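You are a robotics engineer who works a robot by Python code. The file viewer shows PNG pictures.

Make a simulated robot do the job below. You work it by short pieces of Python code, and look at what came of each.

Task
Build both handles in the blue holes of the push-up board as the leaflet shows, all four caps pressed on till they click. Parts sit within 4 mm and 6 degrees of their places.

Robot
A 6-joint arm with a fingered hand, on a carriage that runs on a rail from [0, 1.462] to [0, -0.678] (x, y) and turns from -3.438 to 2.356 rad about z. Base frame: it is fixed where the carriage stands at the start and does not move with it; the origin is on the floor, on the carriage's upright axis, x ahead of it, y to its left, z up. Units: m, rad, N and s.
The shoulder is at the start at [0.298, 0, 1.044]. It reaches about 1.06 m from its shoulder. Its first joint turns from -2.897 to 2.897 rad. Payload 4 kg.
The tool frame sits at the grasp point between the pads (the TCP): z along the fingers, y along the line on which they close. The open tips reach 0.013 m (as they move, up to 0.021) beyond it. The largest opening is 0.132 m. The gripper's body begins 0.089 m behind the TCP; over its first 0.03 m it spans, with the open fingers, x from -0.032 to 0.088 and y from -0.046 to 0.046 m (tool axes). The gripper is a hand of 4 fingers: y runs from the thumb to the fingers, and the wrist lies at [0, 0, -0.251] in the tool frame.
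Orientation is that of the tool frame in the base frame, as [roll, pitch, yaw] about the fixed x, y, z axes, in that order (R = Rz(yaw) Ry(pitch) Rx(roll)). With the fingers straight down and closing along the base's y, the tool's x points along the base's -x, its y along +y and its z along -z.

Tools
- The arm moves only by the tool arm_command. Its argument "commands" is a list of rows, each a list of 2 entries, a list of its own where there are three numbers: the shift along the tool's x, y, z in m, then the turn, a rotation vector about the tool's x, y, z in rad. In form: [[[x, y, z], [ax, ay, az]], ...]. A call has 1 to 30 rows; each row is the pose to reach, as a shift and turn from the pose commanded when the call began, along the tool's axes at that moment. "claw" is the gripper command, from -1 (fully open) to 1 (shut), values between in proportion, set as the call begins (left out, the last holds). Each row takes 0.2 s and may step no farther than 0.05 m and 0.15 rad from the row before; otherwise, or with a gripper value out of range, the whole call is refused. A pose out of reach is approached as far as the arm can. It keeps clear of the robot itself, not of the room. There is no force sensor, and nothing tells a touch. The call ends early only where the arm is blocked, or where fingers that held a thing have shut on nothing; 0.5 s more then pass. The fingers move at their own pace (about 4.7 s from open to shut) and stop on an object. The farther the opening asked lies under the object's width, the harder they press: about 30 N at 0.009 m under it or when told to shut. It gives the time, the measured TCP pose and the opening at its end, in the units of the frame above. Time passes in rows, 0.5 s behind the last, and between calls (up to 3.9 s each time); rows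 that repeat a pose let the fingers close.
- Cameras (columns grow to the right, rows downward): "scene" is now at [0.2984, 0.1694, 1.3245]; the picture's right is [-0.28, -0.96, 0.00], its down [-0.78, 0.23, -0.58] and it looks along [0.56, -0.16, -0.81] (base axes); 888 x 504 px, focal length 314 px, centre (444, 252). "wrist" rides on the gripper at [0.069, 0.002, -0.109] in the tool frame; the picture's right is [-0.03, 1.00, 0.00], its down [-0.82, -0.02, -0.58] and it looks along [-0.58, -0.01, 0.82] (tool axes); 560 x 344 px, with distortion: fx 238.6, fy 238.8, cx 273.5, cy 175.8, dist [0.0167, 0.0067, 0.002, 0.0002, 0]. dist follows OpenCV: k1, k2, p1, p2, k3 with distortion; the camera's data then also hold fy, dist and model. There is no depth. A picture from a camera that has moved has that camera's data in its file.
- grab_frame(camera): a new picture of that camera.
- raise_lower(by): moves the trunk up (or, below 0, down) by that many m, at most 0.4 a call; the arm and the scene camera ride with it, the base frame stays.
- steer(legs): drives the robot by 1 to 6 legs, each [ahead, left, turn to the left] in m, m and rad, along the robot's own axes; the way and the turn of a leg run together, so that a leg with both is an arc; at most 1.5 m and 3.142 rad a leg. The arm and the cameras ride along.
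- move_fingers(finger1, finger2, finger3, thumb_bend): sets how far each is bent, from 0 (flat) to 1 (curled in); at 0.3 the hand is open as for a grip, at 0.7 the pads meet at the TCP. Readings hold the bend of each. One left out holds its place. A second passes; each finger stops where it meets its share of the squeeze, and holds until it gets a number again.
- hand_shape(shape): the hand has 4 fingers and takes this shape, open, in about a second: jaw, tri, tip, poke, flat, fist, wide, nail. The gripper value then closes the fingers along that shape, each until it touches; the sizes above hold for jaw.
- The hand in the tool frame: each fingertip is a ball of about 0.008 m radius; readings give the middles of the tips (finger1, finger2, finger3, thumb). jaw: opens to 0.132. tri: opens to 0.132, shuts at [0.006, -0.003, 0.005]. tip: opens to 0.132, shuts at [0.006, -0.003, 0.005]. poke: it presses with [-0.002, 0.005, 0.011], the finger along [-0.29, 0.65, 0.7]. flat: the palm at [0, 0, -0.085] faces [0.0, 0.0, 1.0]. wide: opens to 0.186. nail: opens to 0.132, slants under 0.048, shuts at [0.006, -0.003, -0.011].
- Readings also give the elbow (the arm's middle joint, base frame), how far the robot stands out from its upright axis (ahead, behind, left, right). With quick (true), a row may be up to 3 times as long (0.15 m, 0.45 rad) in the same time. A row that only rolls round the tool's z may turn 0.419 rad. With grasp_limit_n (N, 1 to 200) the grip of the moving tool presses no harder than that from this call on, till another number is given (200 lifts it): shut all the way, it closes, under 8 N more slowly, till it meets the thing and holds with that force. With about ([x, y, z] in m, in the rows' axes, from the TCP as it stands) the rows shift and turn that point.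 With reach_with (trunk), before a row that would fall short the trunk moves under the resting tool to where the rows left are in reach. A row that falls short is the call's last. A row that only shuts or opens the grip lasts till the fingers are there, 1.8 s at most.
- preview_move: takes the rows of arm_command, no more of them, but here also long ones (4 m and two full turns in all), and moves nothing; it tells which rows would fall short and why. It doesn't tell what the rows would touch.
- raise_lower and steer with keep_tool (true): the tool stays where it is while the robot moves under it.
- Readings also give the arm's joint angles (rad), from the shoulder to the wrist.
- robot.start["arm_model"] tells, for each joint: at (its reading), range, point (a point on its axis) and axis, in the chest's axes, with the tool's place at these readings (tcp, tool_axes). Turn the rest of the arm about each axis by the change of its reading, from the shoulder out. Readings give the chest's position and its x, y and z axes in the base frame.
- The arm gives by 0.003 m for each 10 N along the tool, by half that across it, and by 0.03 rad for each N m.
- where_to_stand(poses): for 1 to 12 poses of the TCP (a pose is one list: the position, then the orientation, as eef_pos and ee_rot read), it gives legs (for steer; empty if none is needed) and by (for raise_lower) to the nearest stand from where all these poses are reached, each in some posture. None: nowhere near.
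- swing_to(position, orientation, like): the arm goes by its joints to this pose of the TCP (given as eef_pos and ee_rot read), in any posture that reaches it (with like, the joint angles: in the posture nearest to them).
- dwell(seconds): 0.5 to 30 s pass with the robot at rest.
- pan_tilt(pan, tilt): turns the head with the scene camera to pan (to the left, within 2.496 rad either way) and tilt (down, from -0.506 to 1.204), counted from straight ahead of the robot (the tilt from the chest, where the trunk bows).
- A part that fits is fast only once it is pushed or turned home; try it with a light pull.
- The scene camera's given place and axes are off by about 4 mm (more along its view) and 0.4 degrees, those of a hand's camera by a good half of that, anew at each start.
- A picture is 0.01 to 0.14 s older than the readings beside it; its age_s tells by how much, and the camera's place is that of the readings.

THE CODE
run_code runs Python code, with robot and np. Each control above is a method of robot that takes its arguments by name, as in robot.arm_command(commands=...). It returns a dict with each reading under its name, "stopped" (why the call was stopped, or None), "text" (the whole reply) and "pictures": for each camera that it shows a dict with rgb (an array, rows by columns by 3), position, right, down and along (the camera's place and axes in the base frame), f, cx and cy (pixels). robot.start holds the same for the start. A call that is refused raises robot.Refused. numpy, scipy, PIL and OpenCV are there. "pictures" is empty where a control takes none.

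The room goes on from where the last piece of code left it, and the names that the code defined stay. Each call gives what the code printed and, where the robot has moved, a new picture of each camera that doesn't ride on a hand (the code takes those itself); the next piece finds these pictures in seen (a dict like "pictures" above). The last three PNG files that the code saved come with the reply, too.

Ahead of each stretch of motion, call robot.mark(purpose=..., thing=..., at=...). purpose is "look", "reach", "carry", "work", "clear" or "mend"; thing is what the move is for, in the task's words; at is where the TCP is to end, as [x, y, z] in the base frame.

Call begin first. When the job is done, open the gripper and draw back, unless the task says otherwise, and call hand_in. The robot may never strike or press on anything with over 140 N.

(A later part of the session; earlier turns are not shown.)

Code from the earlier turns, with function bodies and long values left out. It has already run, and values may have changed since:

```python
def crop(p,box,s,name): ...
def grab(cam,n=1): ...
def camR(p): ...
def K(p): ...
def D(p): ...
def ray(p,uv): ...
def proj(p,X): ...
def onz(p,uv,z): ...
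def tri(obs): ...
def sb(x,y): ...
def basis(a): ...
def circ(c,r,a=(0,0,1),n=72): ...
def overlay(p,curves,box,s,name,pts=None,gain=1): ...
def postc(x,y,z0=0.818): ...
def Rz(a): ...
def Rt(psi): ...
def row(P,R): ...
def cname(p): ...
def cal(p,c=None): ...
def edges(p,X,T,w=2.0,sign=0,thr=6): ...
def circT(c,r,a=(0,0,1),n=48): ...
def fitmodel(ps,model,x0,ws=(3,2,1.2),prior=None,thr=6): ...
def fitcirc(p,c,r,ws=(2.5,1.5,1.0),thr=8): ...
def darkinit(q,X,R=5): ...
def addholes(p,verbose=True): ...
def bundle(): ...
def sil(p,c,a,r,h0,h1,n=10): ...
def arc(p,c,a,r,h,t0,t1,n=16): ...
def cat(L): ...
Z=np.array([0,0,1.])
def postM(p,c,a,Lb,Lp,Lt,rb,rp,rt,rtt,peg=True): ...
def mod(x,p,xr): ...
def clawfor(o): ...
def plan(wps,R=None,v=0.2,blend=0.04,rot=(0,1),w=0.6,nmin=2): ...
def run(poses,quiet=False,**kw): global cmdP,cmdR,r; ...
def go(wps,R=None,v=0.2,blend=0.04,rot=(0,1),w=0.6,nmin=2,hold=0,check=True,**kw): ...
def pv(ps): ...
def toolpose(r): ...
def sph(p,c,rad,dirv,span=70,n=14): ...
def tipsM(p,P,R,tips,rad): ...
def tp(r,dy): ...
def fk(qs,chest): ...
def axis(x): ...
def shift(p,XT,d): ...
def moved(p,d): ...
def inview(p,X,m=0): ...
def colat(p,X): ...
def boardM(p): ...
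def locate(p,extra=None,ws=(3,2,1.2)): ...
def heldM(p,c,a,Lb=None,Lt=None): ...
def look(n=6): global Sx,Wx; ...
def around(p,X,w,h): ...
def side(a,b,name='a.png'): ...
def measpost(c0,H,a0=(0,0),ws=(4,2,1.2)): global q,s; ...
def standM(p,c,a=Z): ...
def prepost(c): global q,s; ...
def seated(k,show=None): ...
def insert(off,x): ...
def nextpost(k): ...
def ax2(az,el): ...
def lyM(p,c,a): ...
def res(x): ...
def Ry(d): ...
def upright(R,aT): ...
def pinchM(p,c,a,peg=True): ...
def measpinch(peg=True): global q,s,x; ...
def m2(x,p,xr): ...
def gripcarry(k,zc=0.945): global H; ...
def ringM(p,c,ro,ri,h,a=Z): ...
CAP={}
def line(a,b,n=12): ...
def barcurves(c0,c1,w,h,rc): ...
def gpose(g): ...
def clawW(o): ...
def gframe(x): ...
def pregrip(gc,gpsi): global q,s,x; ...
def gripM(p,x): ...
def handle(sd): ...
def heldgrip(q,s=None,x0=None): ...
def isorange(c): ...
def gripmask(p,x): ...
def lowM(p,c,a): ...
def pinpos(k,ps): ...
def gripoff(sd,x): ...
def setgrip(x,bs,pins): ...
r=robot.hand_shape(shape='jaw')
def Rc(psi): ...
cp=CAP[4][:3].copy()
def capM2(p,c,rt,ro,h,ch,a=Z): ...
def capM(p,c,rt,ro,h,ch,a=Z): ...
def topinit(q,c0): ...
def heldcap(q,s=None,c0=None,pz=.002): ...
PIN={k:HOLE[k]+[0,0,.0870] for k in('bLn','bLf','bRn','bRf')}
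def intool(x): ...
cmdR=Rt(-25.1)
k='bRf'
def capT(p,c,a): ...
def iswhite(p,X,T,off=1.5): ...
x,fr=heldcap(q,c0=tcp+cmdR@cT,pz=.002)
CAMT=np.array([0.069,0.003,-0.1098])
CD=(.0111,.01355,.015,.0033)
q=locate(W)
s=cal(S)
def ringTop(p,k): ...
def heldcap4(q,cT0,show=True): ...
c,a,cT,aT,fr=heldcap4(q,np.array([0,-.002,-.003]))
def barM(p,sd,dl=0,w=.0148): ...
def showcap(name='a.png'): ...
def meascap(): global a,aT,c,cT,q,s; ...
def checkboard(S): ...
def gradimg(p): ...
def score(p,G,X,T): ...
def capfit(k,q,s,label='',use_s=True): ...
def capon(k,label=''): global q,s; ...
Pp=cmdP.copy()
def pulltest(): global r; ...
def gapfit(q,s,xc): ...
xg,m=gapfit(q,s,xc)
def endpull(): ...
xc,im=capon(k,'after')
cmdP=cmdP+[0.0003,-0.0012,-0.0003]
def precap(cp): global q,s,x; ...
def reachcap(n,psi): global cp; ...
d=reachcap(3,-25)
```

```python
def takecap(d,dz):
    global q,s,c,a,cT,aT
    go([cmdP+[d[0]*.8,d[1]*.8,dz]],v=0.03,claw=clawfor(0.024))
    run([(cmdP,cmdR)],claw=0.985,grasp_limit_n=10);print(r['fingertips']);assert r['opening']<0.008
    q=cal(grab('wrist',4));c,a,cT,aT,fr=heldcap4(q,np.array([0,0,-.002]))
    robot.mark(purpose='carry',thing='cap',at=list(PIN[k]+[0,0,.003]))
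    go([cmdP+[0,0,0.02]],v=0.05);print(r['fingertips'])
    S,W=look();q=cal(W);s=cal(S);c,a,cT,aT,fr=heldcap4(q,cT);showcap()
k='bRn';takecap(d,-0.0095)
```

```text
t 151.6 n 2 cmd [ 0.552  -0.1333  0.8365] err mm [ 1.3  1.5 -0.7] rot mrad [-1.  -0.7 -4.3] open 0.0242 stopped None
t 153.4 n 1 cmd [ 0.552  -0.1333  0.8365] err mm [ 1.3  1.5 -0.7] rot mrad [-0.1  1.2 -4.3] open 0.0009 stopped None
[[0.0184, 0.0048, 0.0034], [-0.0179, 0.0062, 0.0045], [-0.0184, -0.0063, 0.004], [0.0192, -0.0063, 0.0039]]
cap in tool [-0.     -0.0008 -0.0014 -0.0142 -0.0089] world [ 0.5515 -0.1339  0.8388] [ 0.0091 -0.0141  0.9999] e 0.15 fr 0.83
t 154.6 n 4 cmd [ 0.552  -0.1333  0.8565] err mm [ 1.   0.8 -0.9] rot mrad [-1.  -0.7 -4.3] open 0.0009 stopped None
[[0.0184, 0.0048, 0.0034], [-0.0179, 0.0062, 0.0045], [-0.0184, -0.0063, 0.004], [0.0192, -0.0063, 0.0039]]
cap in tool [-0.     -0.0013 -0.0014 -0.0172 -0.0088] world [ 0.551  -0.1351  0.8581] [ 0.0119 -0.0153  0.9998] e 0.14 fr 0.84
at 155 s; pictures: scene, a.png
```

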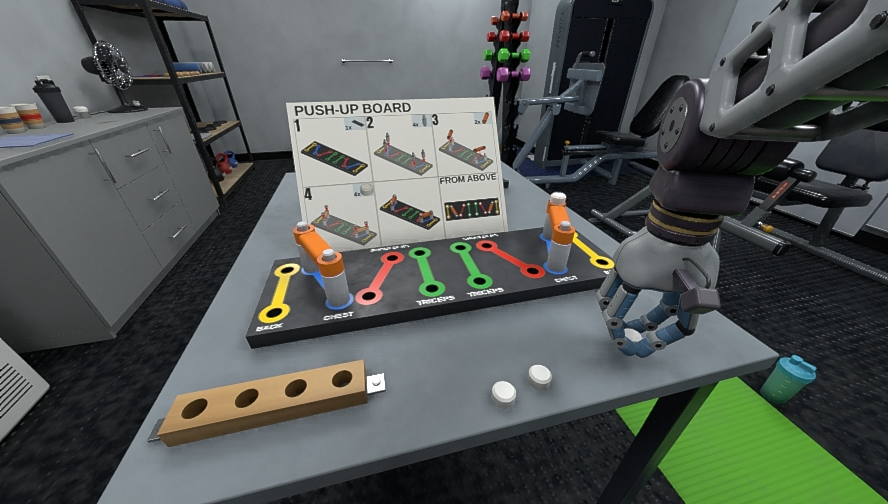

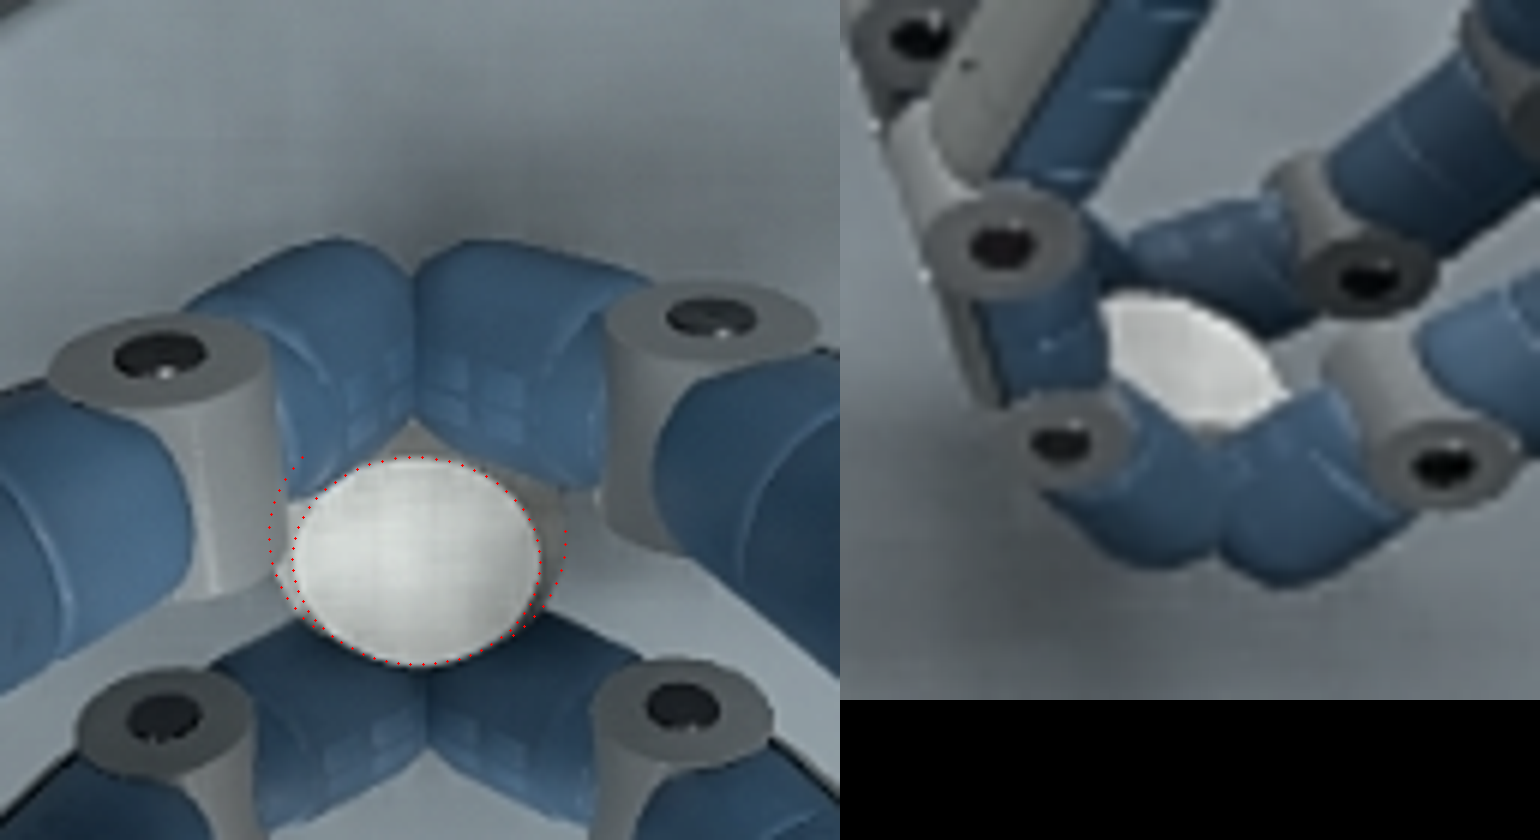

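```python
def pinlat(k,S):
    s=cal(S);dv=PIN[k]-s['position'];v=np.cross(Z,dv);v/=np.linalg.norm(v)
    x,e,fr,M=fitmodel([s],lambda x,p,xr:cat([sil(p,PIN[k]+v*x[0],Z,.008,-.010,-.003,8),sil(p,PIN[k]+v*x[0],Z,.016,-.075,-.04,12)]),[0.],ws=(1.5,1),thr=3);print(k,'pin sideways mm',np.round(v*x[0]*1e3,1),'fr %.2f'%fr);return v*x[0]
def carrycap(psi):
    Rk=Rt(psi);T=PIN[k]+[0,0,.009]-Rk@(cT-aT*.015)
    go([(cmdP[0]+0.04,cmdP[1]+0.1*(T[1]-cmdP[1]),0.985),(T[0],T[1],0.99),T],Rk,v=0.16,blend=0.06,rot=(0.1,0.85));print(r['fingertips'])
    return meascap()
pl=pinlat(k,Sx);off=carrycap(-25)
```

```text
bRn pin sideways mm [-0.2 -0.3  0. ] fr 0.70
t 157.2 n 11 cmd [ 0.7257 -0.1298  0.9553] err mm [ 0.7  1.2 -1.5] rot mrad [-0.1  1.2 -4.3] open 0.0009 stopped None
[[0.0184, 0.0048, 0.0034], [-0.0179, 0.0062, 0.0045], [-0.0184, -0.0063, 0.004], [0.0192, -0.0063, 0.0039]]
locate [ 0.8 -0.7  0.5 -2.3 -2.8 -1.9] n 311 e 0.12 fr 0.94
cap in tool [-0.0009 -0.0013 -0.0006  0.0014  0.0022] world [ 0.726  -0.1306  0.9548] [-0.0003  0.0026  1.    ] e 0.12 fr 0.91
bottom-pin [1.  0.1 7. ]
at 157 s; pictures: scene, a.png
```

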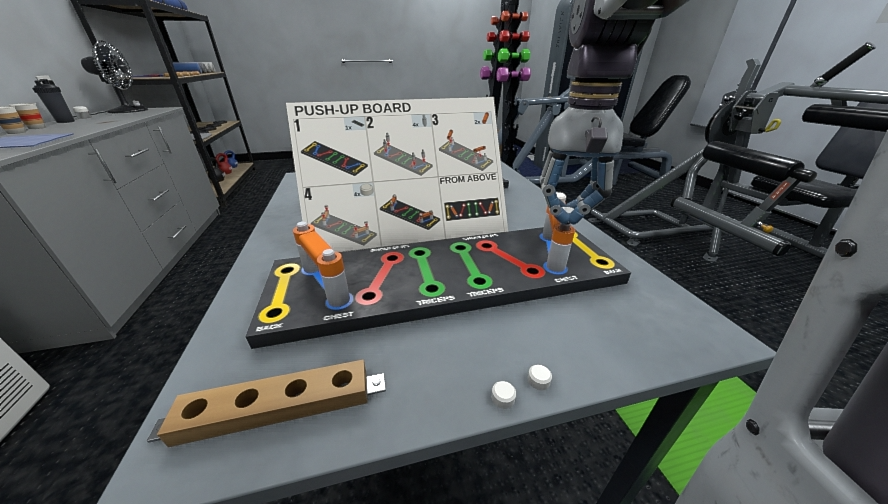

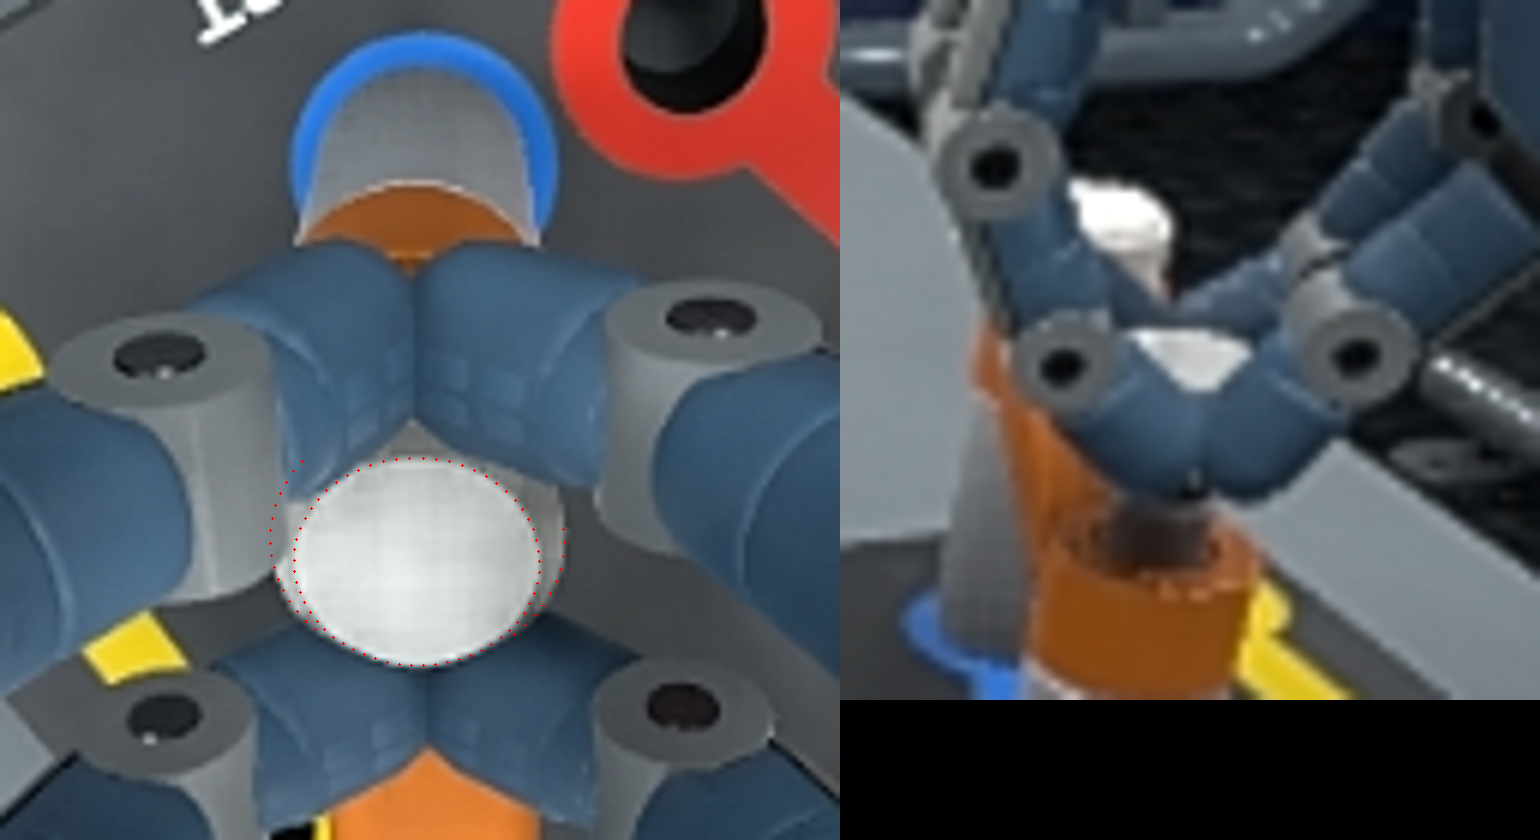

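```python
def lowercap(off,pl=np.zeros(3)):
    T=cmdP-(off*0.85-pl)*[1,1,0];z0=cmdP[2]-off[2]
    go([(T[0],T[1],z0+.003),(T[0],T[1],z0-.0105)],v=0.02,blend=0.003);print(r['fingertips'])
    return meascap()
off=lowercap(off,pl*0.5)
```

```text
t 158.8 n 7 cmd [ 0.7247 -0.13    0.9378] err mm [ 0.   1.6 -0.1] rot mrad [-1.  -0.7 -4.3] open 0.0009 stopped None
[[0.0184, 0.0048, 0.0034], [-0.0179, 0.0062, 0.0045], [-0.0184, -0.0063, 0.004], [0.0192, -0.0063, 0.0039]]
locate [-1.3  0.6  0.3 -0.3 -0.5 -2.1] n 336 e 0.13 fr 0.89
cap in tool [-0.     -0.0014 -0.0021 -0.0248 -0.0041] world [ 0.7239 -0.1306  0.9404] [ 0.0207 -0.0142  0.9997] e 0.12 fr 0.80
bottom-pin [-1.4  0.3 -7.3]
at 159 s; pictures: scene, a.png
```

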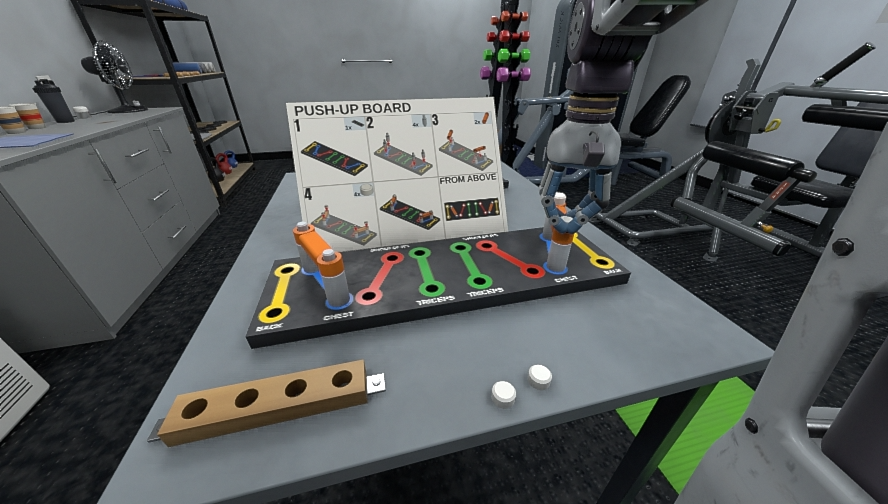

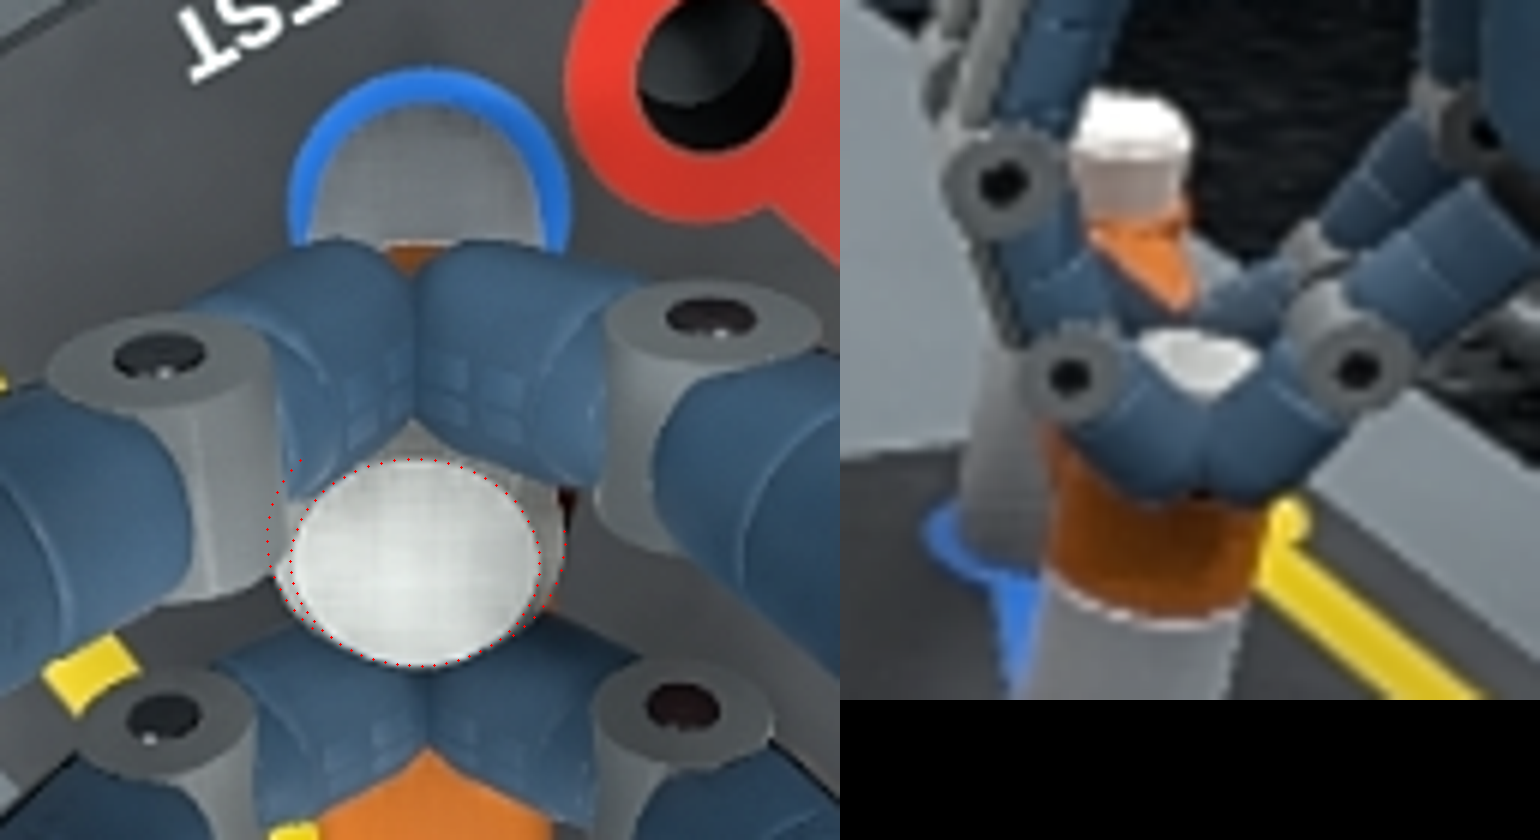

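```python
robot.mark(purpose='work',thing='cap',at=list(PIN[k]+[0,0,.015]-Rt(-25)@[-.018,0,0]))
run([(cmdP,cmdR)],claw=clawfor(0.022));print(r['fingertips'])
xc,im=capon(k,'released');side(*im,'a.png')
```

```text
t 159.9 n 1 cmd [ 0.7247 -0.13    0.9378] err mm [ 0.   1.8 -0.4] rot mrad [-1.  -0.7 -4.3] open 0.0225 stopped None
[[0.0179, 0.0201, 0.0058], [-0.0176, 0.0201, 0.006], [-0.018, -0.019, 0.0059], [0.0193, -0.0191, 0.0053]]
locate [-1.2  0.6  0.4 -0.3 -0.4 -1.9] n 349 e 0.11 fr 0.88
released bRn top [ 0.7253 -0.1306  0.9393] off [0.4 0.1 6.5] z if on axis 0.9398 tilt [ 0.004  -0.0021] e 0.10 fr 0.96 tcp-cmd [-0.1  0.9  0.2]
at 160 s; pictures: scene, a.png
```

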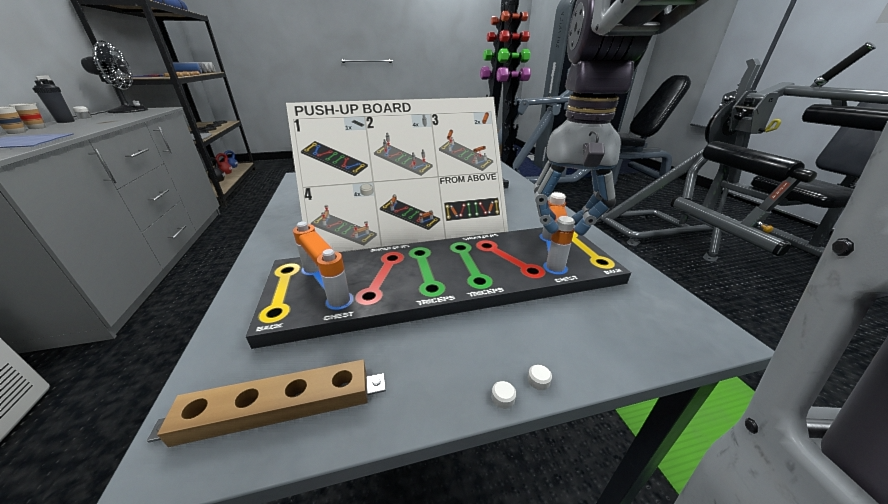

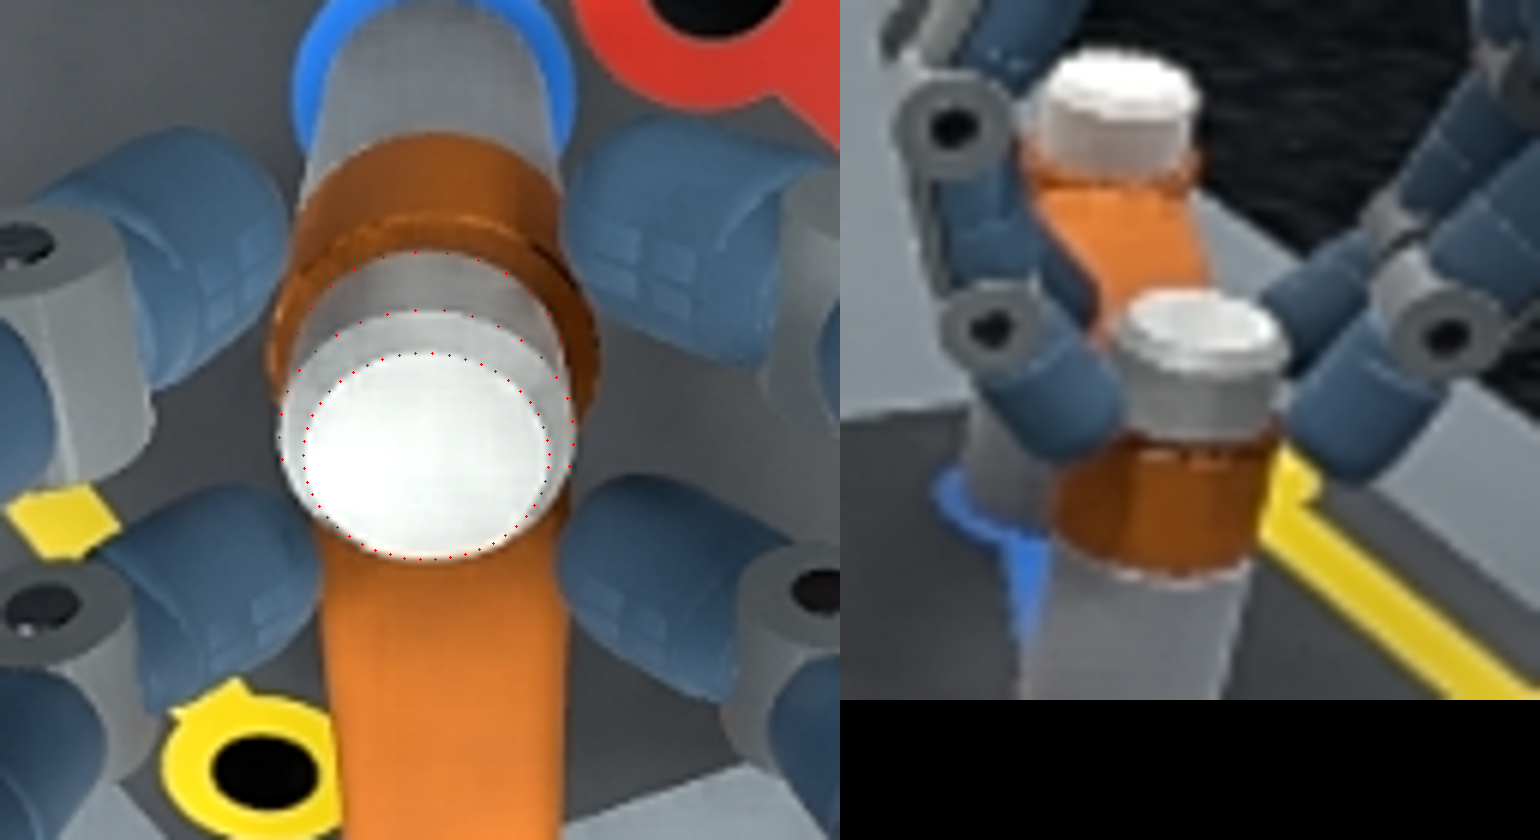

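```python
def presscap(psi):
    global Pp
    tc=q['position']-cmdR@CAMT-cmdP;Rk=Rt(psi)
    Pp=np.r_[PIN[k][:2]-tc[:2]*0.7,0.959]-Rk@[-.018,0,0]
    go([(cmdP[0],cmdP[1],Pp[2]),Pp],Rk,v=0.06,blend=0.008,claw=clawfor(0.010))
    go([(Pp[0],Pp[1],0.938)],v=0.02,claw=1);print(r['fingertips'])
    return capon(k,'pressed')
xc,im=presscap(-25);side(*im,'c.png')
pulltest()
```

```text
t 161.4 n 5 cmd [ 0.7087 -0.1237  0.959 ] err mm [-1.3  0.9 -0.9] rot mrad [-1.  -0.7 -4.3] open 0.0096 stopped None
t 163.7 n 8 cmd [ 0.7087 -0.1237  0.938 ] err mm [ 1.6  1.  12.7] rot mrad [ -5.6 -20.5  -0.2] open 0.0009 stopped None
[[0.0177, 0.006, 0.0047], [-0.0185, 0.0073, 0.0048], [-0.0179, -0.0064, 0.0046], [0.0198, -0.0067, 0.0048]]
locate [ 0.6 -0.5 -0.9 -2.6 -1.3 -1.8] n 402 e 0.11 fr 0.89
pressed bRn top [ 0.7239 -0.1296  0.9416] off [-1.1  1.1  8.9] z if on axis 0.9397 tilt [-0.0192  0.0152] e 0.22 fr 0.48 tcp-cmd [-1.9  1.6 11.3]
t 164.6 n 2 cmd [ 0.7087 -0.1237  0.9545] err mm [ 0.1 -0.6 -0.8] rot mrad [ 1.  -1.6 -0.3] open 0.0 stopped None
t 165.9 n 1 cmd [ 0.7087 -0.1237  0.9545] err mm [ 0.2  1.4 -1.6] rot mrad [ 1.  -1.6 -0.3] open 0.0384 stopped None
t 166.7 n 2 cmd [ 0.7087 -0.1237  0.9385] err mm [ 1.   0.1 -1.3] rot mrad [ 1.  -1.6 -0.3] open 0.038 stopped None
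locate [ 0.5 -0.8 -0.8 -2.3 -1.3 -0.9] n 345 e 0.13 fr 0.88
free bRn top [ 0.7256 -0.1307  0.938 ] off [0.7 0.  5.3] z if on axis 0.9388 tilt [ 0.0067 -0.0018] e 0.11 fr 0.93 tcp-cmd [ 0.8  0.7 -0.8]
[[0.0183, 0.0264, 0.0059], [-0.0171, 0.0198, 0.0071], [-0.0176, -0.0203, 0.0071], [0.0186, -0.028, 0.0046]]
t 168.7 n 2 cmd [ 0.7087 -0.1237  0.9435] err mm [1.7 0.6 0.4] rot mrad [ 1.4 -0.7 -0.3] open 0.0394 stopped None
[[0.0183, 0.0264, 0.0059], [-0.0171, 0.0198, 0.0071], [-0.0182, -0.0191, 0.007], [0.0186, -0.028, 0.0046]]
locate [ 0.6  0.5 -0.3 -1.7 -0.9 -0.5] n 308 e 0.13 fr 0.91
pulled bRn top [ 0.7254 -0.1314  0.9422] off [ 0.4 -0.7  9.5] z if on axis 0.9431 tilt [ 0.019  -0.0197] e 0.12 fr 0.89 tcp-cmd [ 0.7  0.7 -0.8]
at 169 s; pictures: scene, c.png, a.png, b.png
```

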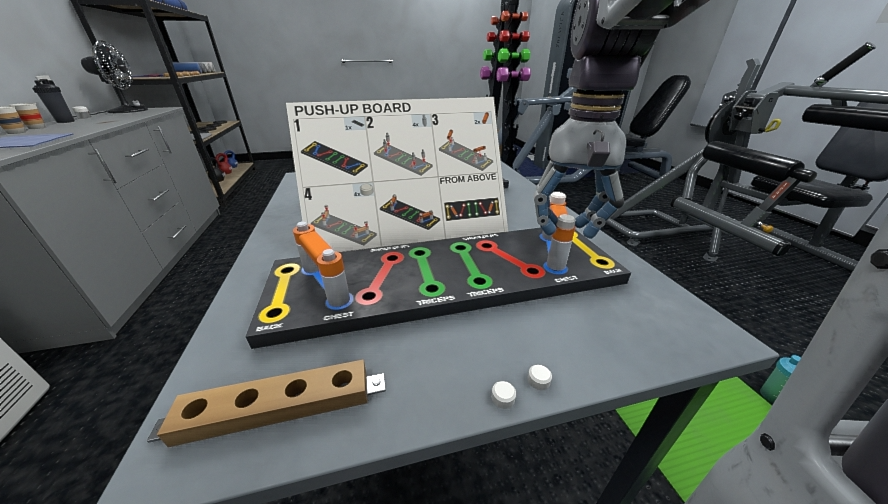

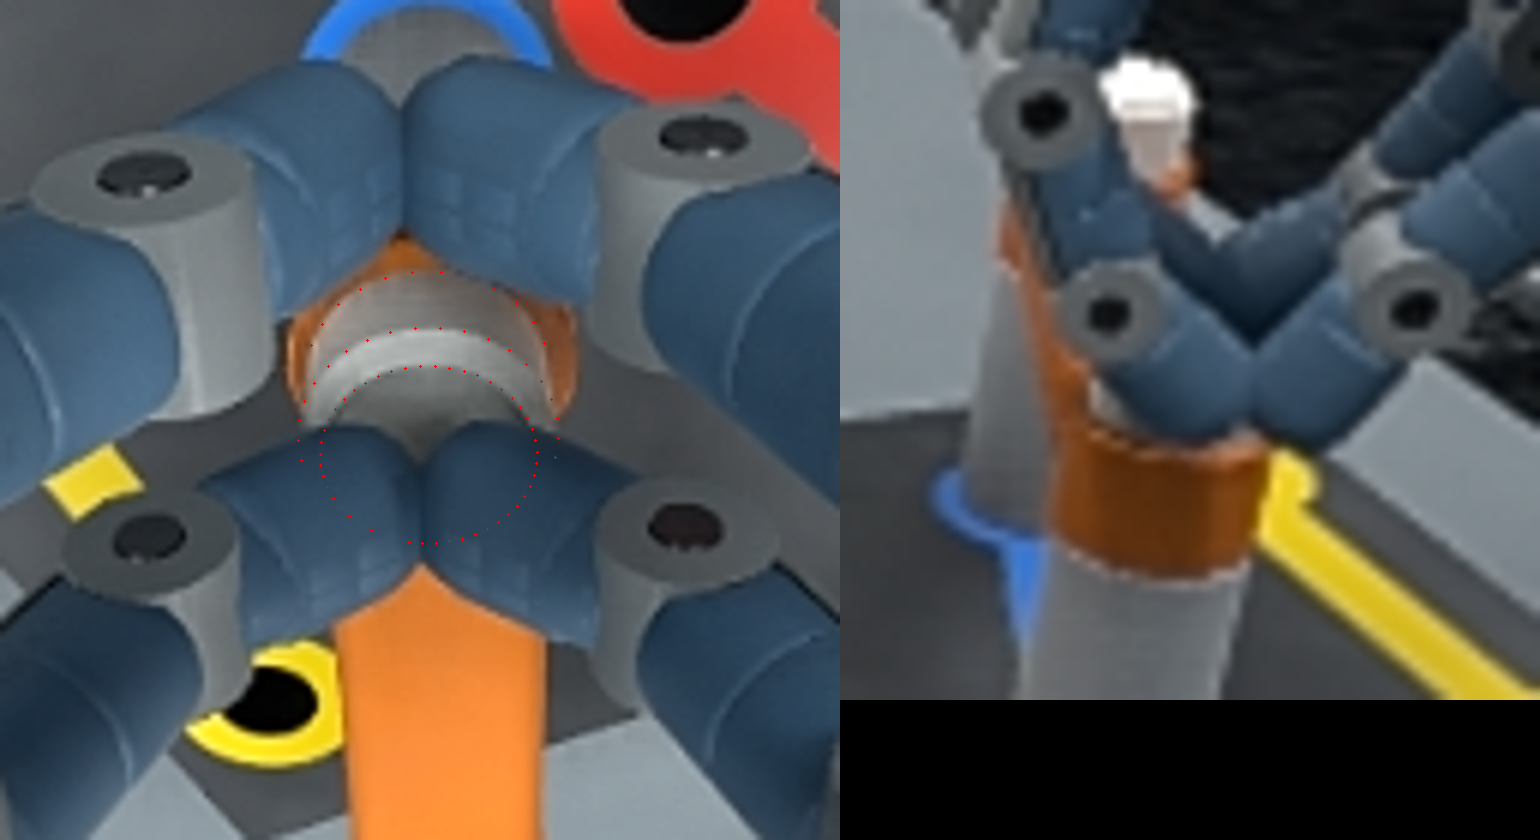

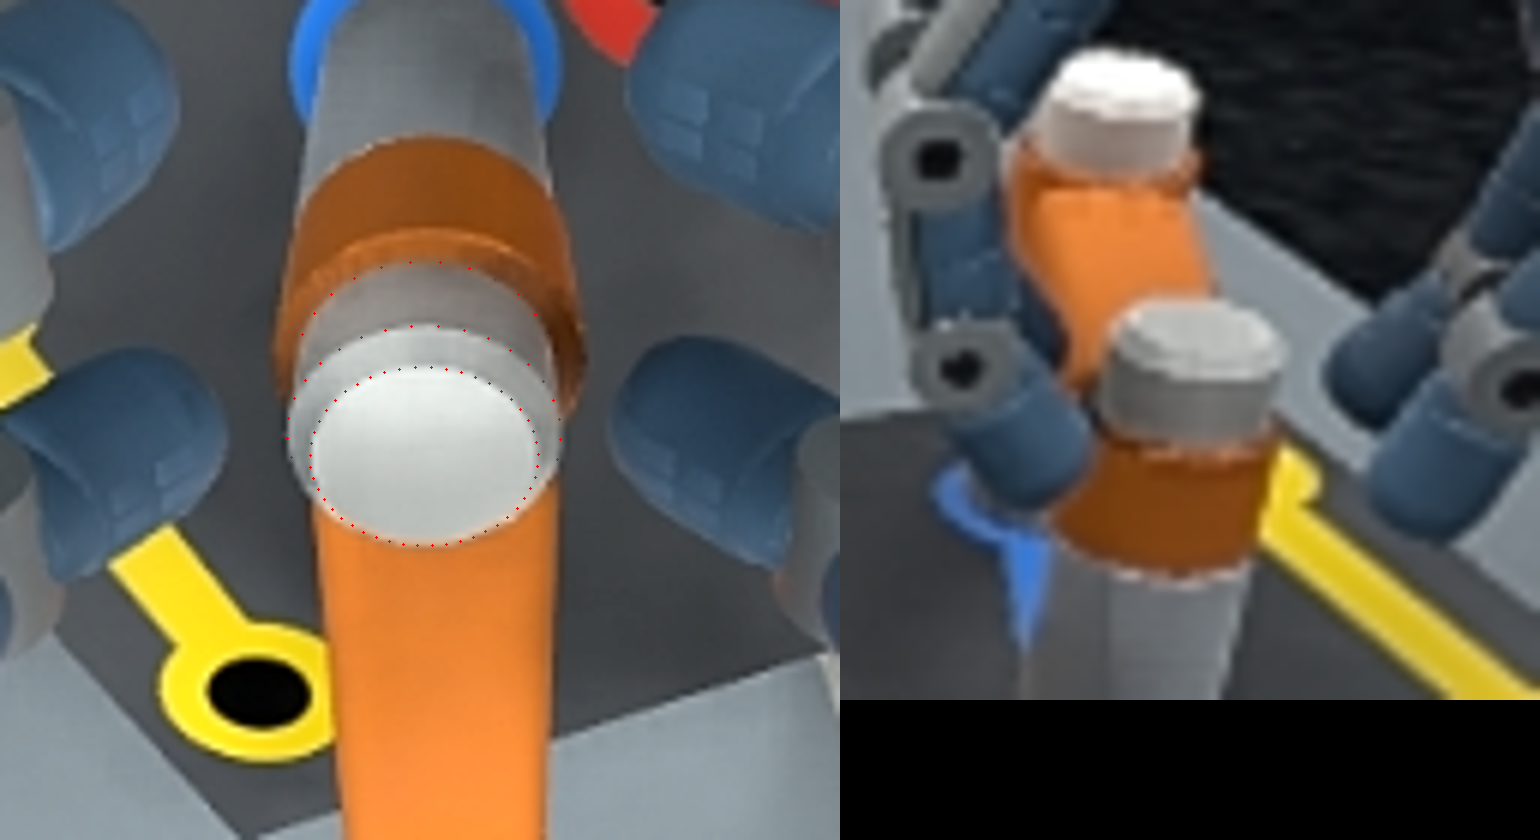

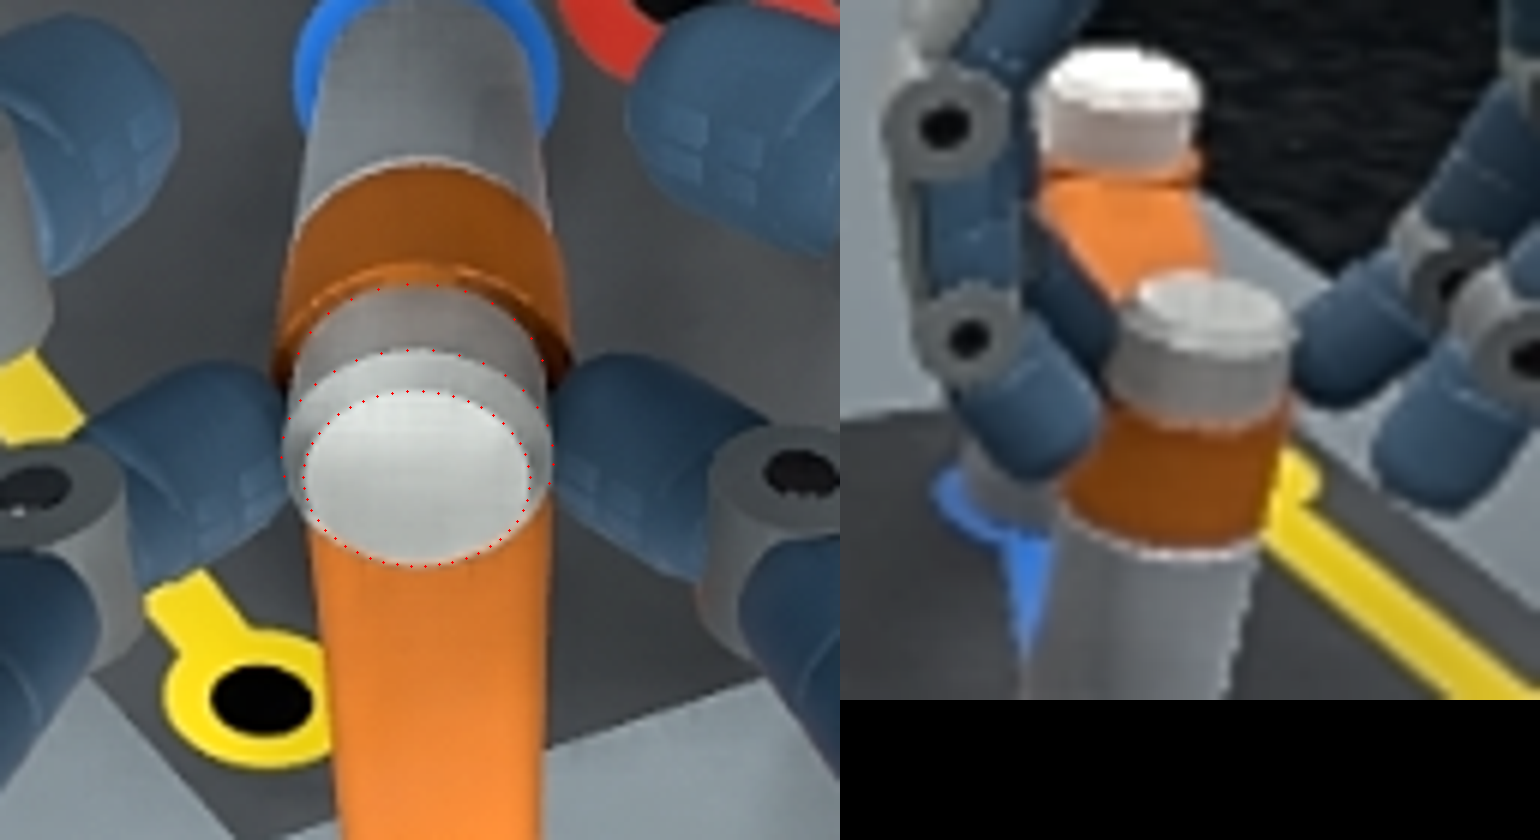

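```python
endpull()
xc,im=capon(k,'after')
cmdP=cmdP+[0.0006,0.0007,-0.0007]
def reachcap(n,psi):
    global cp
    cp=CAP[n][:3].copy();robot.mark(purpose='reach',thing='cap',at=[cp[0],cp[1],0.8345])
    go([(cmdP[0],cmdP[1],0.99),(cp[0]+0.03,cp[1],0.965),(cp[0],cp[1],0.89),(cp[0],cp[1],0.847)],Rt(psi),v=0.18,blend=0.04,rot=(0.1,0.8))
    return precap(cp)
d=reachcap(2,12)
```

```text
t 169.6 n 2 cmd [ 0.7087 -0.1237  0.9385] err mm [0.2 1.9 0.2] rot mrad [ 1.4 -0.7 -0.3] open 0.0394 stopped None
t 170.9 n 1 cmd [ 0.7087 -0.1237  0.9385] err mm [0.1 2.  0.3] rot mrad [ 1.  -1.6 -0.3] open 0.0352 stopped None
locate [ 0.6  0.2 -0.2 -1.9 -1.3 -1.9] n 346 e 0.13 fr 0.90
after bRn top [ 0.7246 -0.131   0.938 ] off [-0.3 -0.2  5.3] z if on axis 0.9378 tilt [ 0.0095 -0.0034] e 0.10 fr 0.94 tcp-cmd [ 0.1  0.8 -0.1]
t 173.7 n 12 cmd [ 0.5431 -0.0051  0.847 ] err mm [0.9 1.2 1. ] rot mrad [-3.3 -1.7 -1.8] open 0.0352 stopped None
[ 0.5429 -0.0041  0.835 ] cap top - tcp [  0.8   0.1 -13.1] e 0.14 fr 0.80 tcp-cmd [-1.1  0.9  1.1]
at 174 s; pictures: scene, a.png
```

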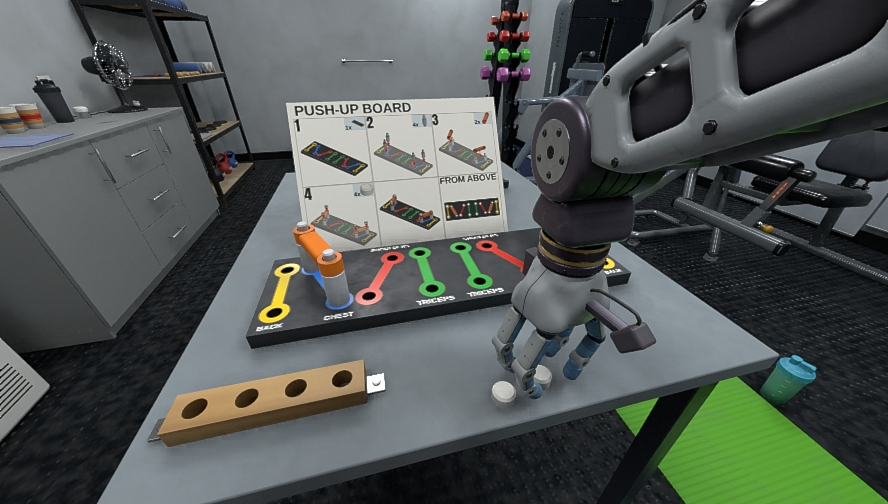

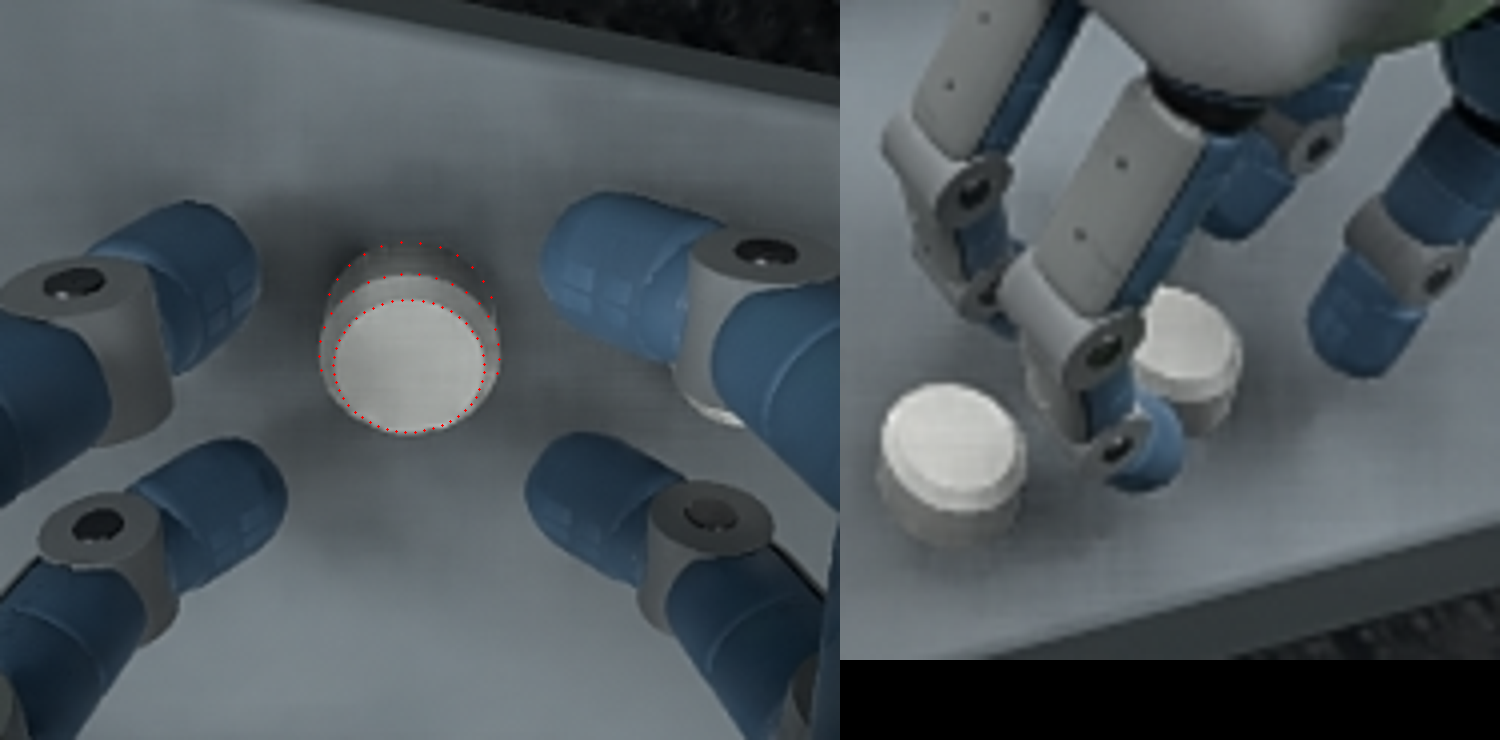

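```python
k='bLf';pl=pinlat(k,Sx);takecap(d,-0.0128)
assert abs(cT[1])<0.003 and -0.005<cT[2]<0.002 and abs(aT[:2]).max()<0.08
off=carrycap(25)
```

```text
bLf pin sideways mm [-0.1  0.3  0. ] fr 0.42
t 174.8 n 4 cmd [ 0.5438 -0.005   0.8342] err mm [1.4 0.7 1.1] rot mrad [-3.3 -1.7 -1.8] open 0.0235 stopped None
t 176.5 n 1 cmd [ 0.5438 -0.005   0.8342] err mm [1.4 0.6 1.1] rot mrad [-3.3 -1.7 -1.8] open 0.0 stopped None
[[0.0178, 0.0056, 0.0042], [-0.0184, 0.0057, 0.0046], [-0.0182, -0.0056, 0.0032], [0.0186, -0.005, 0.0044]]
cap in tool [-0.     -0.0009 -0.0025 -0.0225 -0.0105] world [ 0.5442 -0.006   0.837 ] [ 0.0242 -0.0056  0.9997] e 0.14 fr 0.86
t 177.7 n 4 cmd [ 0.5438 -0.005   0.8542] err mm [-0.5 -0.4  0.7] rot mrad [-3.3 -1.7 -1.8] open 0.0 stopped None
[[0.0178, 0.0056, 0.0042], [-0.0184, 0.0057, 0.0046], [-0.0182, -0.0056, 0.0032], [0.0186, -0.005, 0.0044]]
cap in tool [-0.0011 -0.001  -0.001  -0.0008 -0.0026] world [ 0.5437 -0.0054  0.8558] [ 0.0013 -0.0024  1.    ] e 0.07 fr 0.90
t 181.7 n 18 cmd [0.8232 0.2797 0.9558] err mm [0.6 0.1 1. ] rot mrad [ 3.3  1.5 -3.7] open 0.0 stopped None
[[0.0178, 0.0056, 0.0042], [-0.0184, 0.0057, 0.0046], [-0.0182, -0.0056, 0.0032], [0.0186, -0.005, 0.0044]]
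locate [-1.7 -0.1 -0.1  0.7  0.2  1. ] n 140 e 0.16 fr 0.76
cap in tool [-0.     -0.0003 -0.0023 -0.0276 -0.0077] world [0.8235 0.2784 0.9594] [0.0283 0.0047 0.9996] e 0.11 fr 0.83
bottom-pin [-1.5 -1.1 11.7]
at 182 s; pictures: scene, a.png
```

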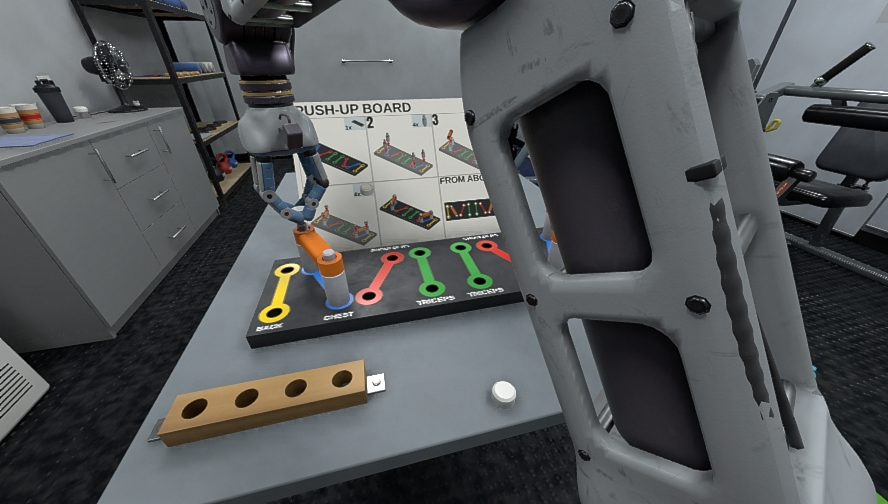

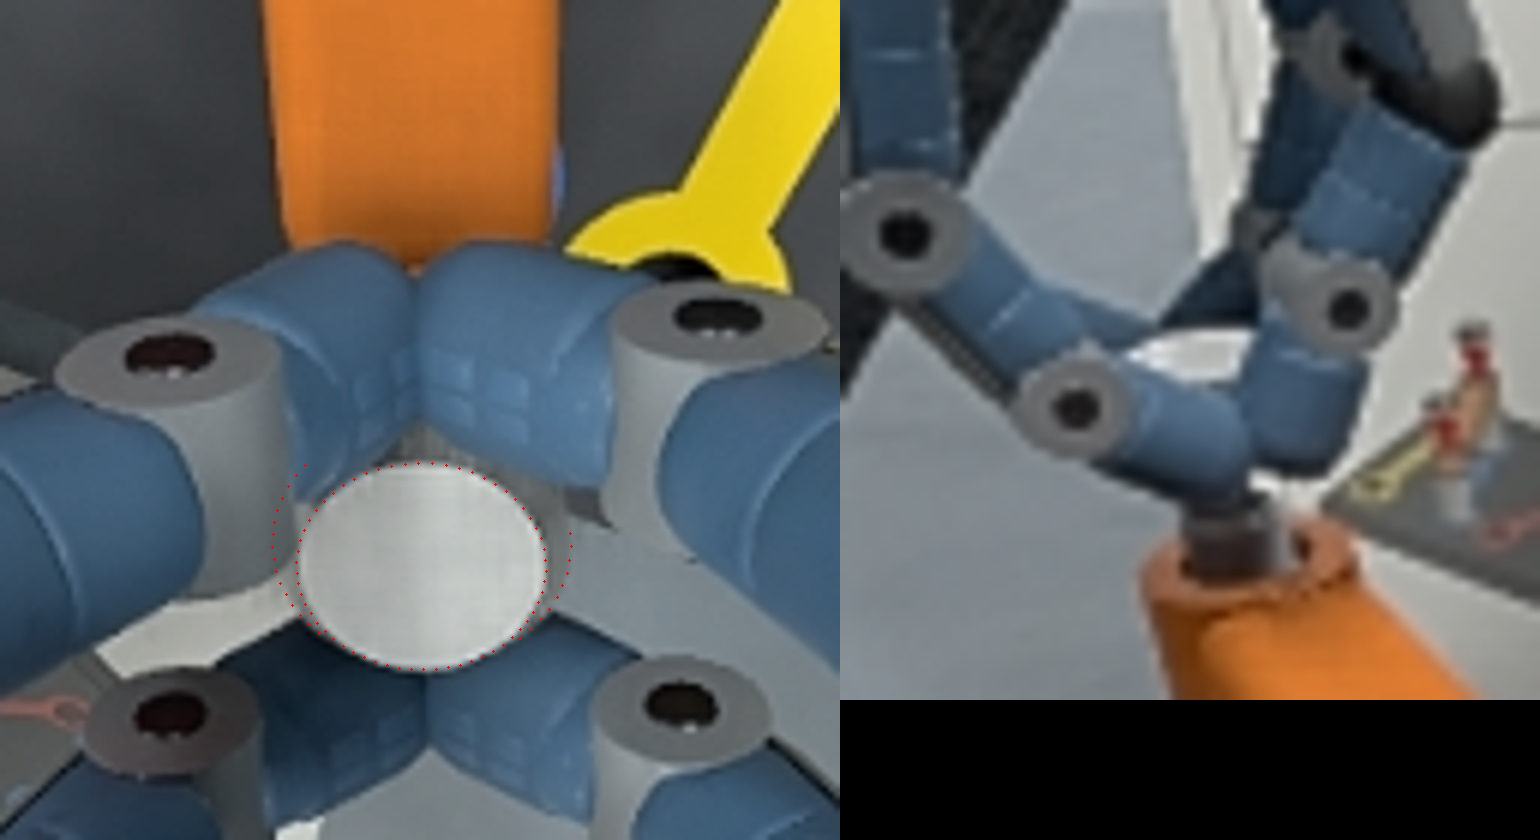

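```python
def heldcap4(q,cT0,show=True):
    tcp=q['position']-cmdR@CAMT;c0=topinit(q,tcp+cmdR@cT0);t0=cmdR.T@(c0-tcp)
    dv=t0-CAMT;t0=t0-dv*((t0[0]+0.001)/dv[0])
    def un(x):
        a=np.array([x[3],x[4],-1.]);return tcp+cmdR@x[:3],cmdR@a/np.linalg.norm(a)
    x,e,fr,M=fitmodel([q],lambda x,p,xr:capT(p,*un(x)),np.r_[t0,0,0],ws=(2,1.5,1.2),prior=[.00003,.005,.005,.01,.1],thr=2.5)
    c,a=un(x);print('cap in tool',x,'world',c,a,'e %.2f fr %.2f'%(e,fr));return c,a,x[:3],cmdR.T@a,fr
off=meascap()
off=lowercap(off,np.array([.0002,.0003,0]))
assert off[2]<-0.006 and np.linalg.norm(off[:2])<0.0025
robot.mark(purpose='work',thing='cap',at=list(PIN[k]+[0,0,.015]-Rt(25)@[-.018,0,0]))
run([(cmdP,cmdR)],claw=clawfor(0.022));print(r['fingertips'])
xc,im=capon(k,'released');side(*im,'b.png')
```

```text
locate [-1.7 -0.1 -0.1  0.7  0.2  1. ] n 140 e 0.17 fr 0.75
cap in tool [-0.001  -0.0003 -0.0007  0.0006 -0.0083] world [0.8244 0.2788 0.9579] [ 0.003  -0.0078  1.    ] e 0.07 fr 0.90
bottom-pin [-0.2 -0.4 10.1]
t 183.6 n 8 cmd [0.8236 0.2804 0.9351] err mm [1.2 1.5 2.1] rot mrad [ 3.7  0.6 -3.7] open 0.0 stopped None
[[0.0178, 0.0056, 0.0042], [-0.0184, 0.0057, 0.0046], [-0.0182, -0.0056, 0.0032], [0.0186, -0.005, 0.0044]]
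locate [-1.3  0.9 -0.7  0.3  0.2  0.4] n 119 e 0.11 fr 0.65
cap in tool [-0.001  -0.0005 -0.0014  0.0027  0.0048] world [0.8241 0.2805 0.9385] [-0.0045  0.0032  1.    ] e 0.10 fr 0.91
bottom-pin [-0.4  1.1 -9.3]
t 184.7 n 1 cmd [0.8236 0.2804 0.9351] err mm [-0.2  0.8 -0.2] rot mrad [ 3.3  1.5 -3.7] open 0.0232 stopped None
[[0.0184, 0.0195, 0.0046], [-0.018, 0.019, 0.0054], [-0.0179, -0.0187, 0.0044], [0.0191, -0.0205, 0.0047]]
locate [-0.7 -0.3 -0.2  0.1  0.3 -0.7] n 120 e 0.15 fr 0.72
released bLf top [0.8241 0.2803 0.9391] off [-0.5  1.   6.3] z if on axis 0.9390 tilt [0.007  0.0016] e 0.13 fr 0.94 tcp-cmd [-0.4 -0.   0.9]
at 185 s; pictures: scene, a.png, b.png
```

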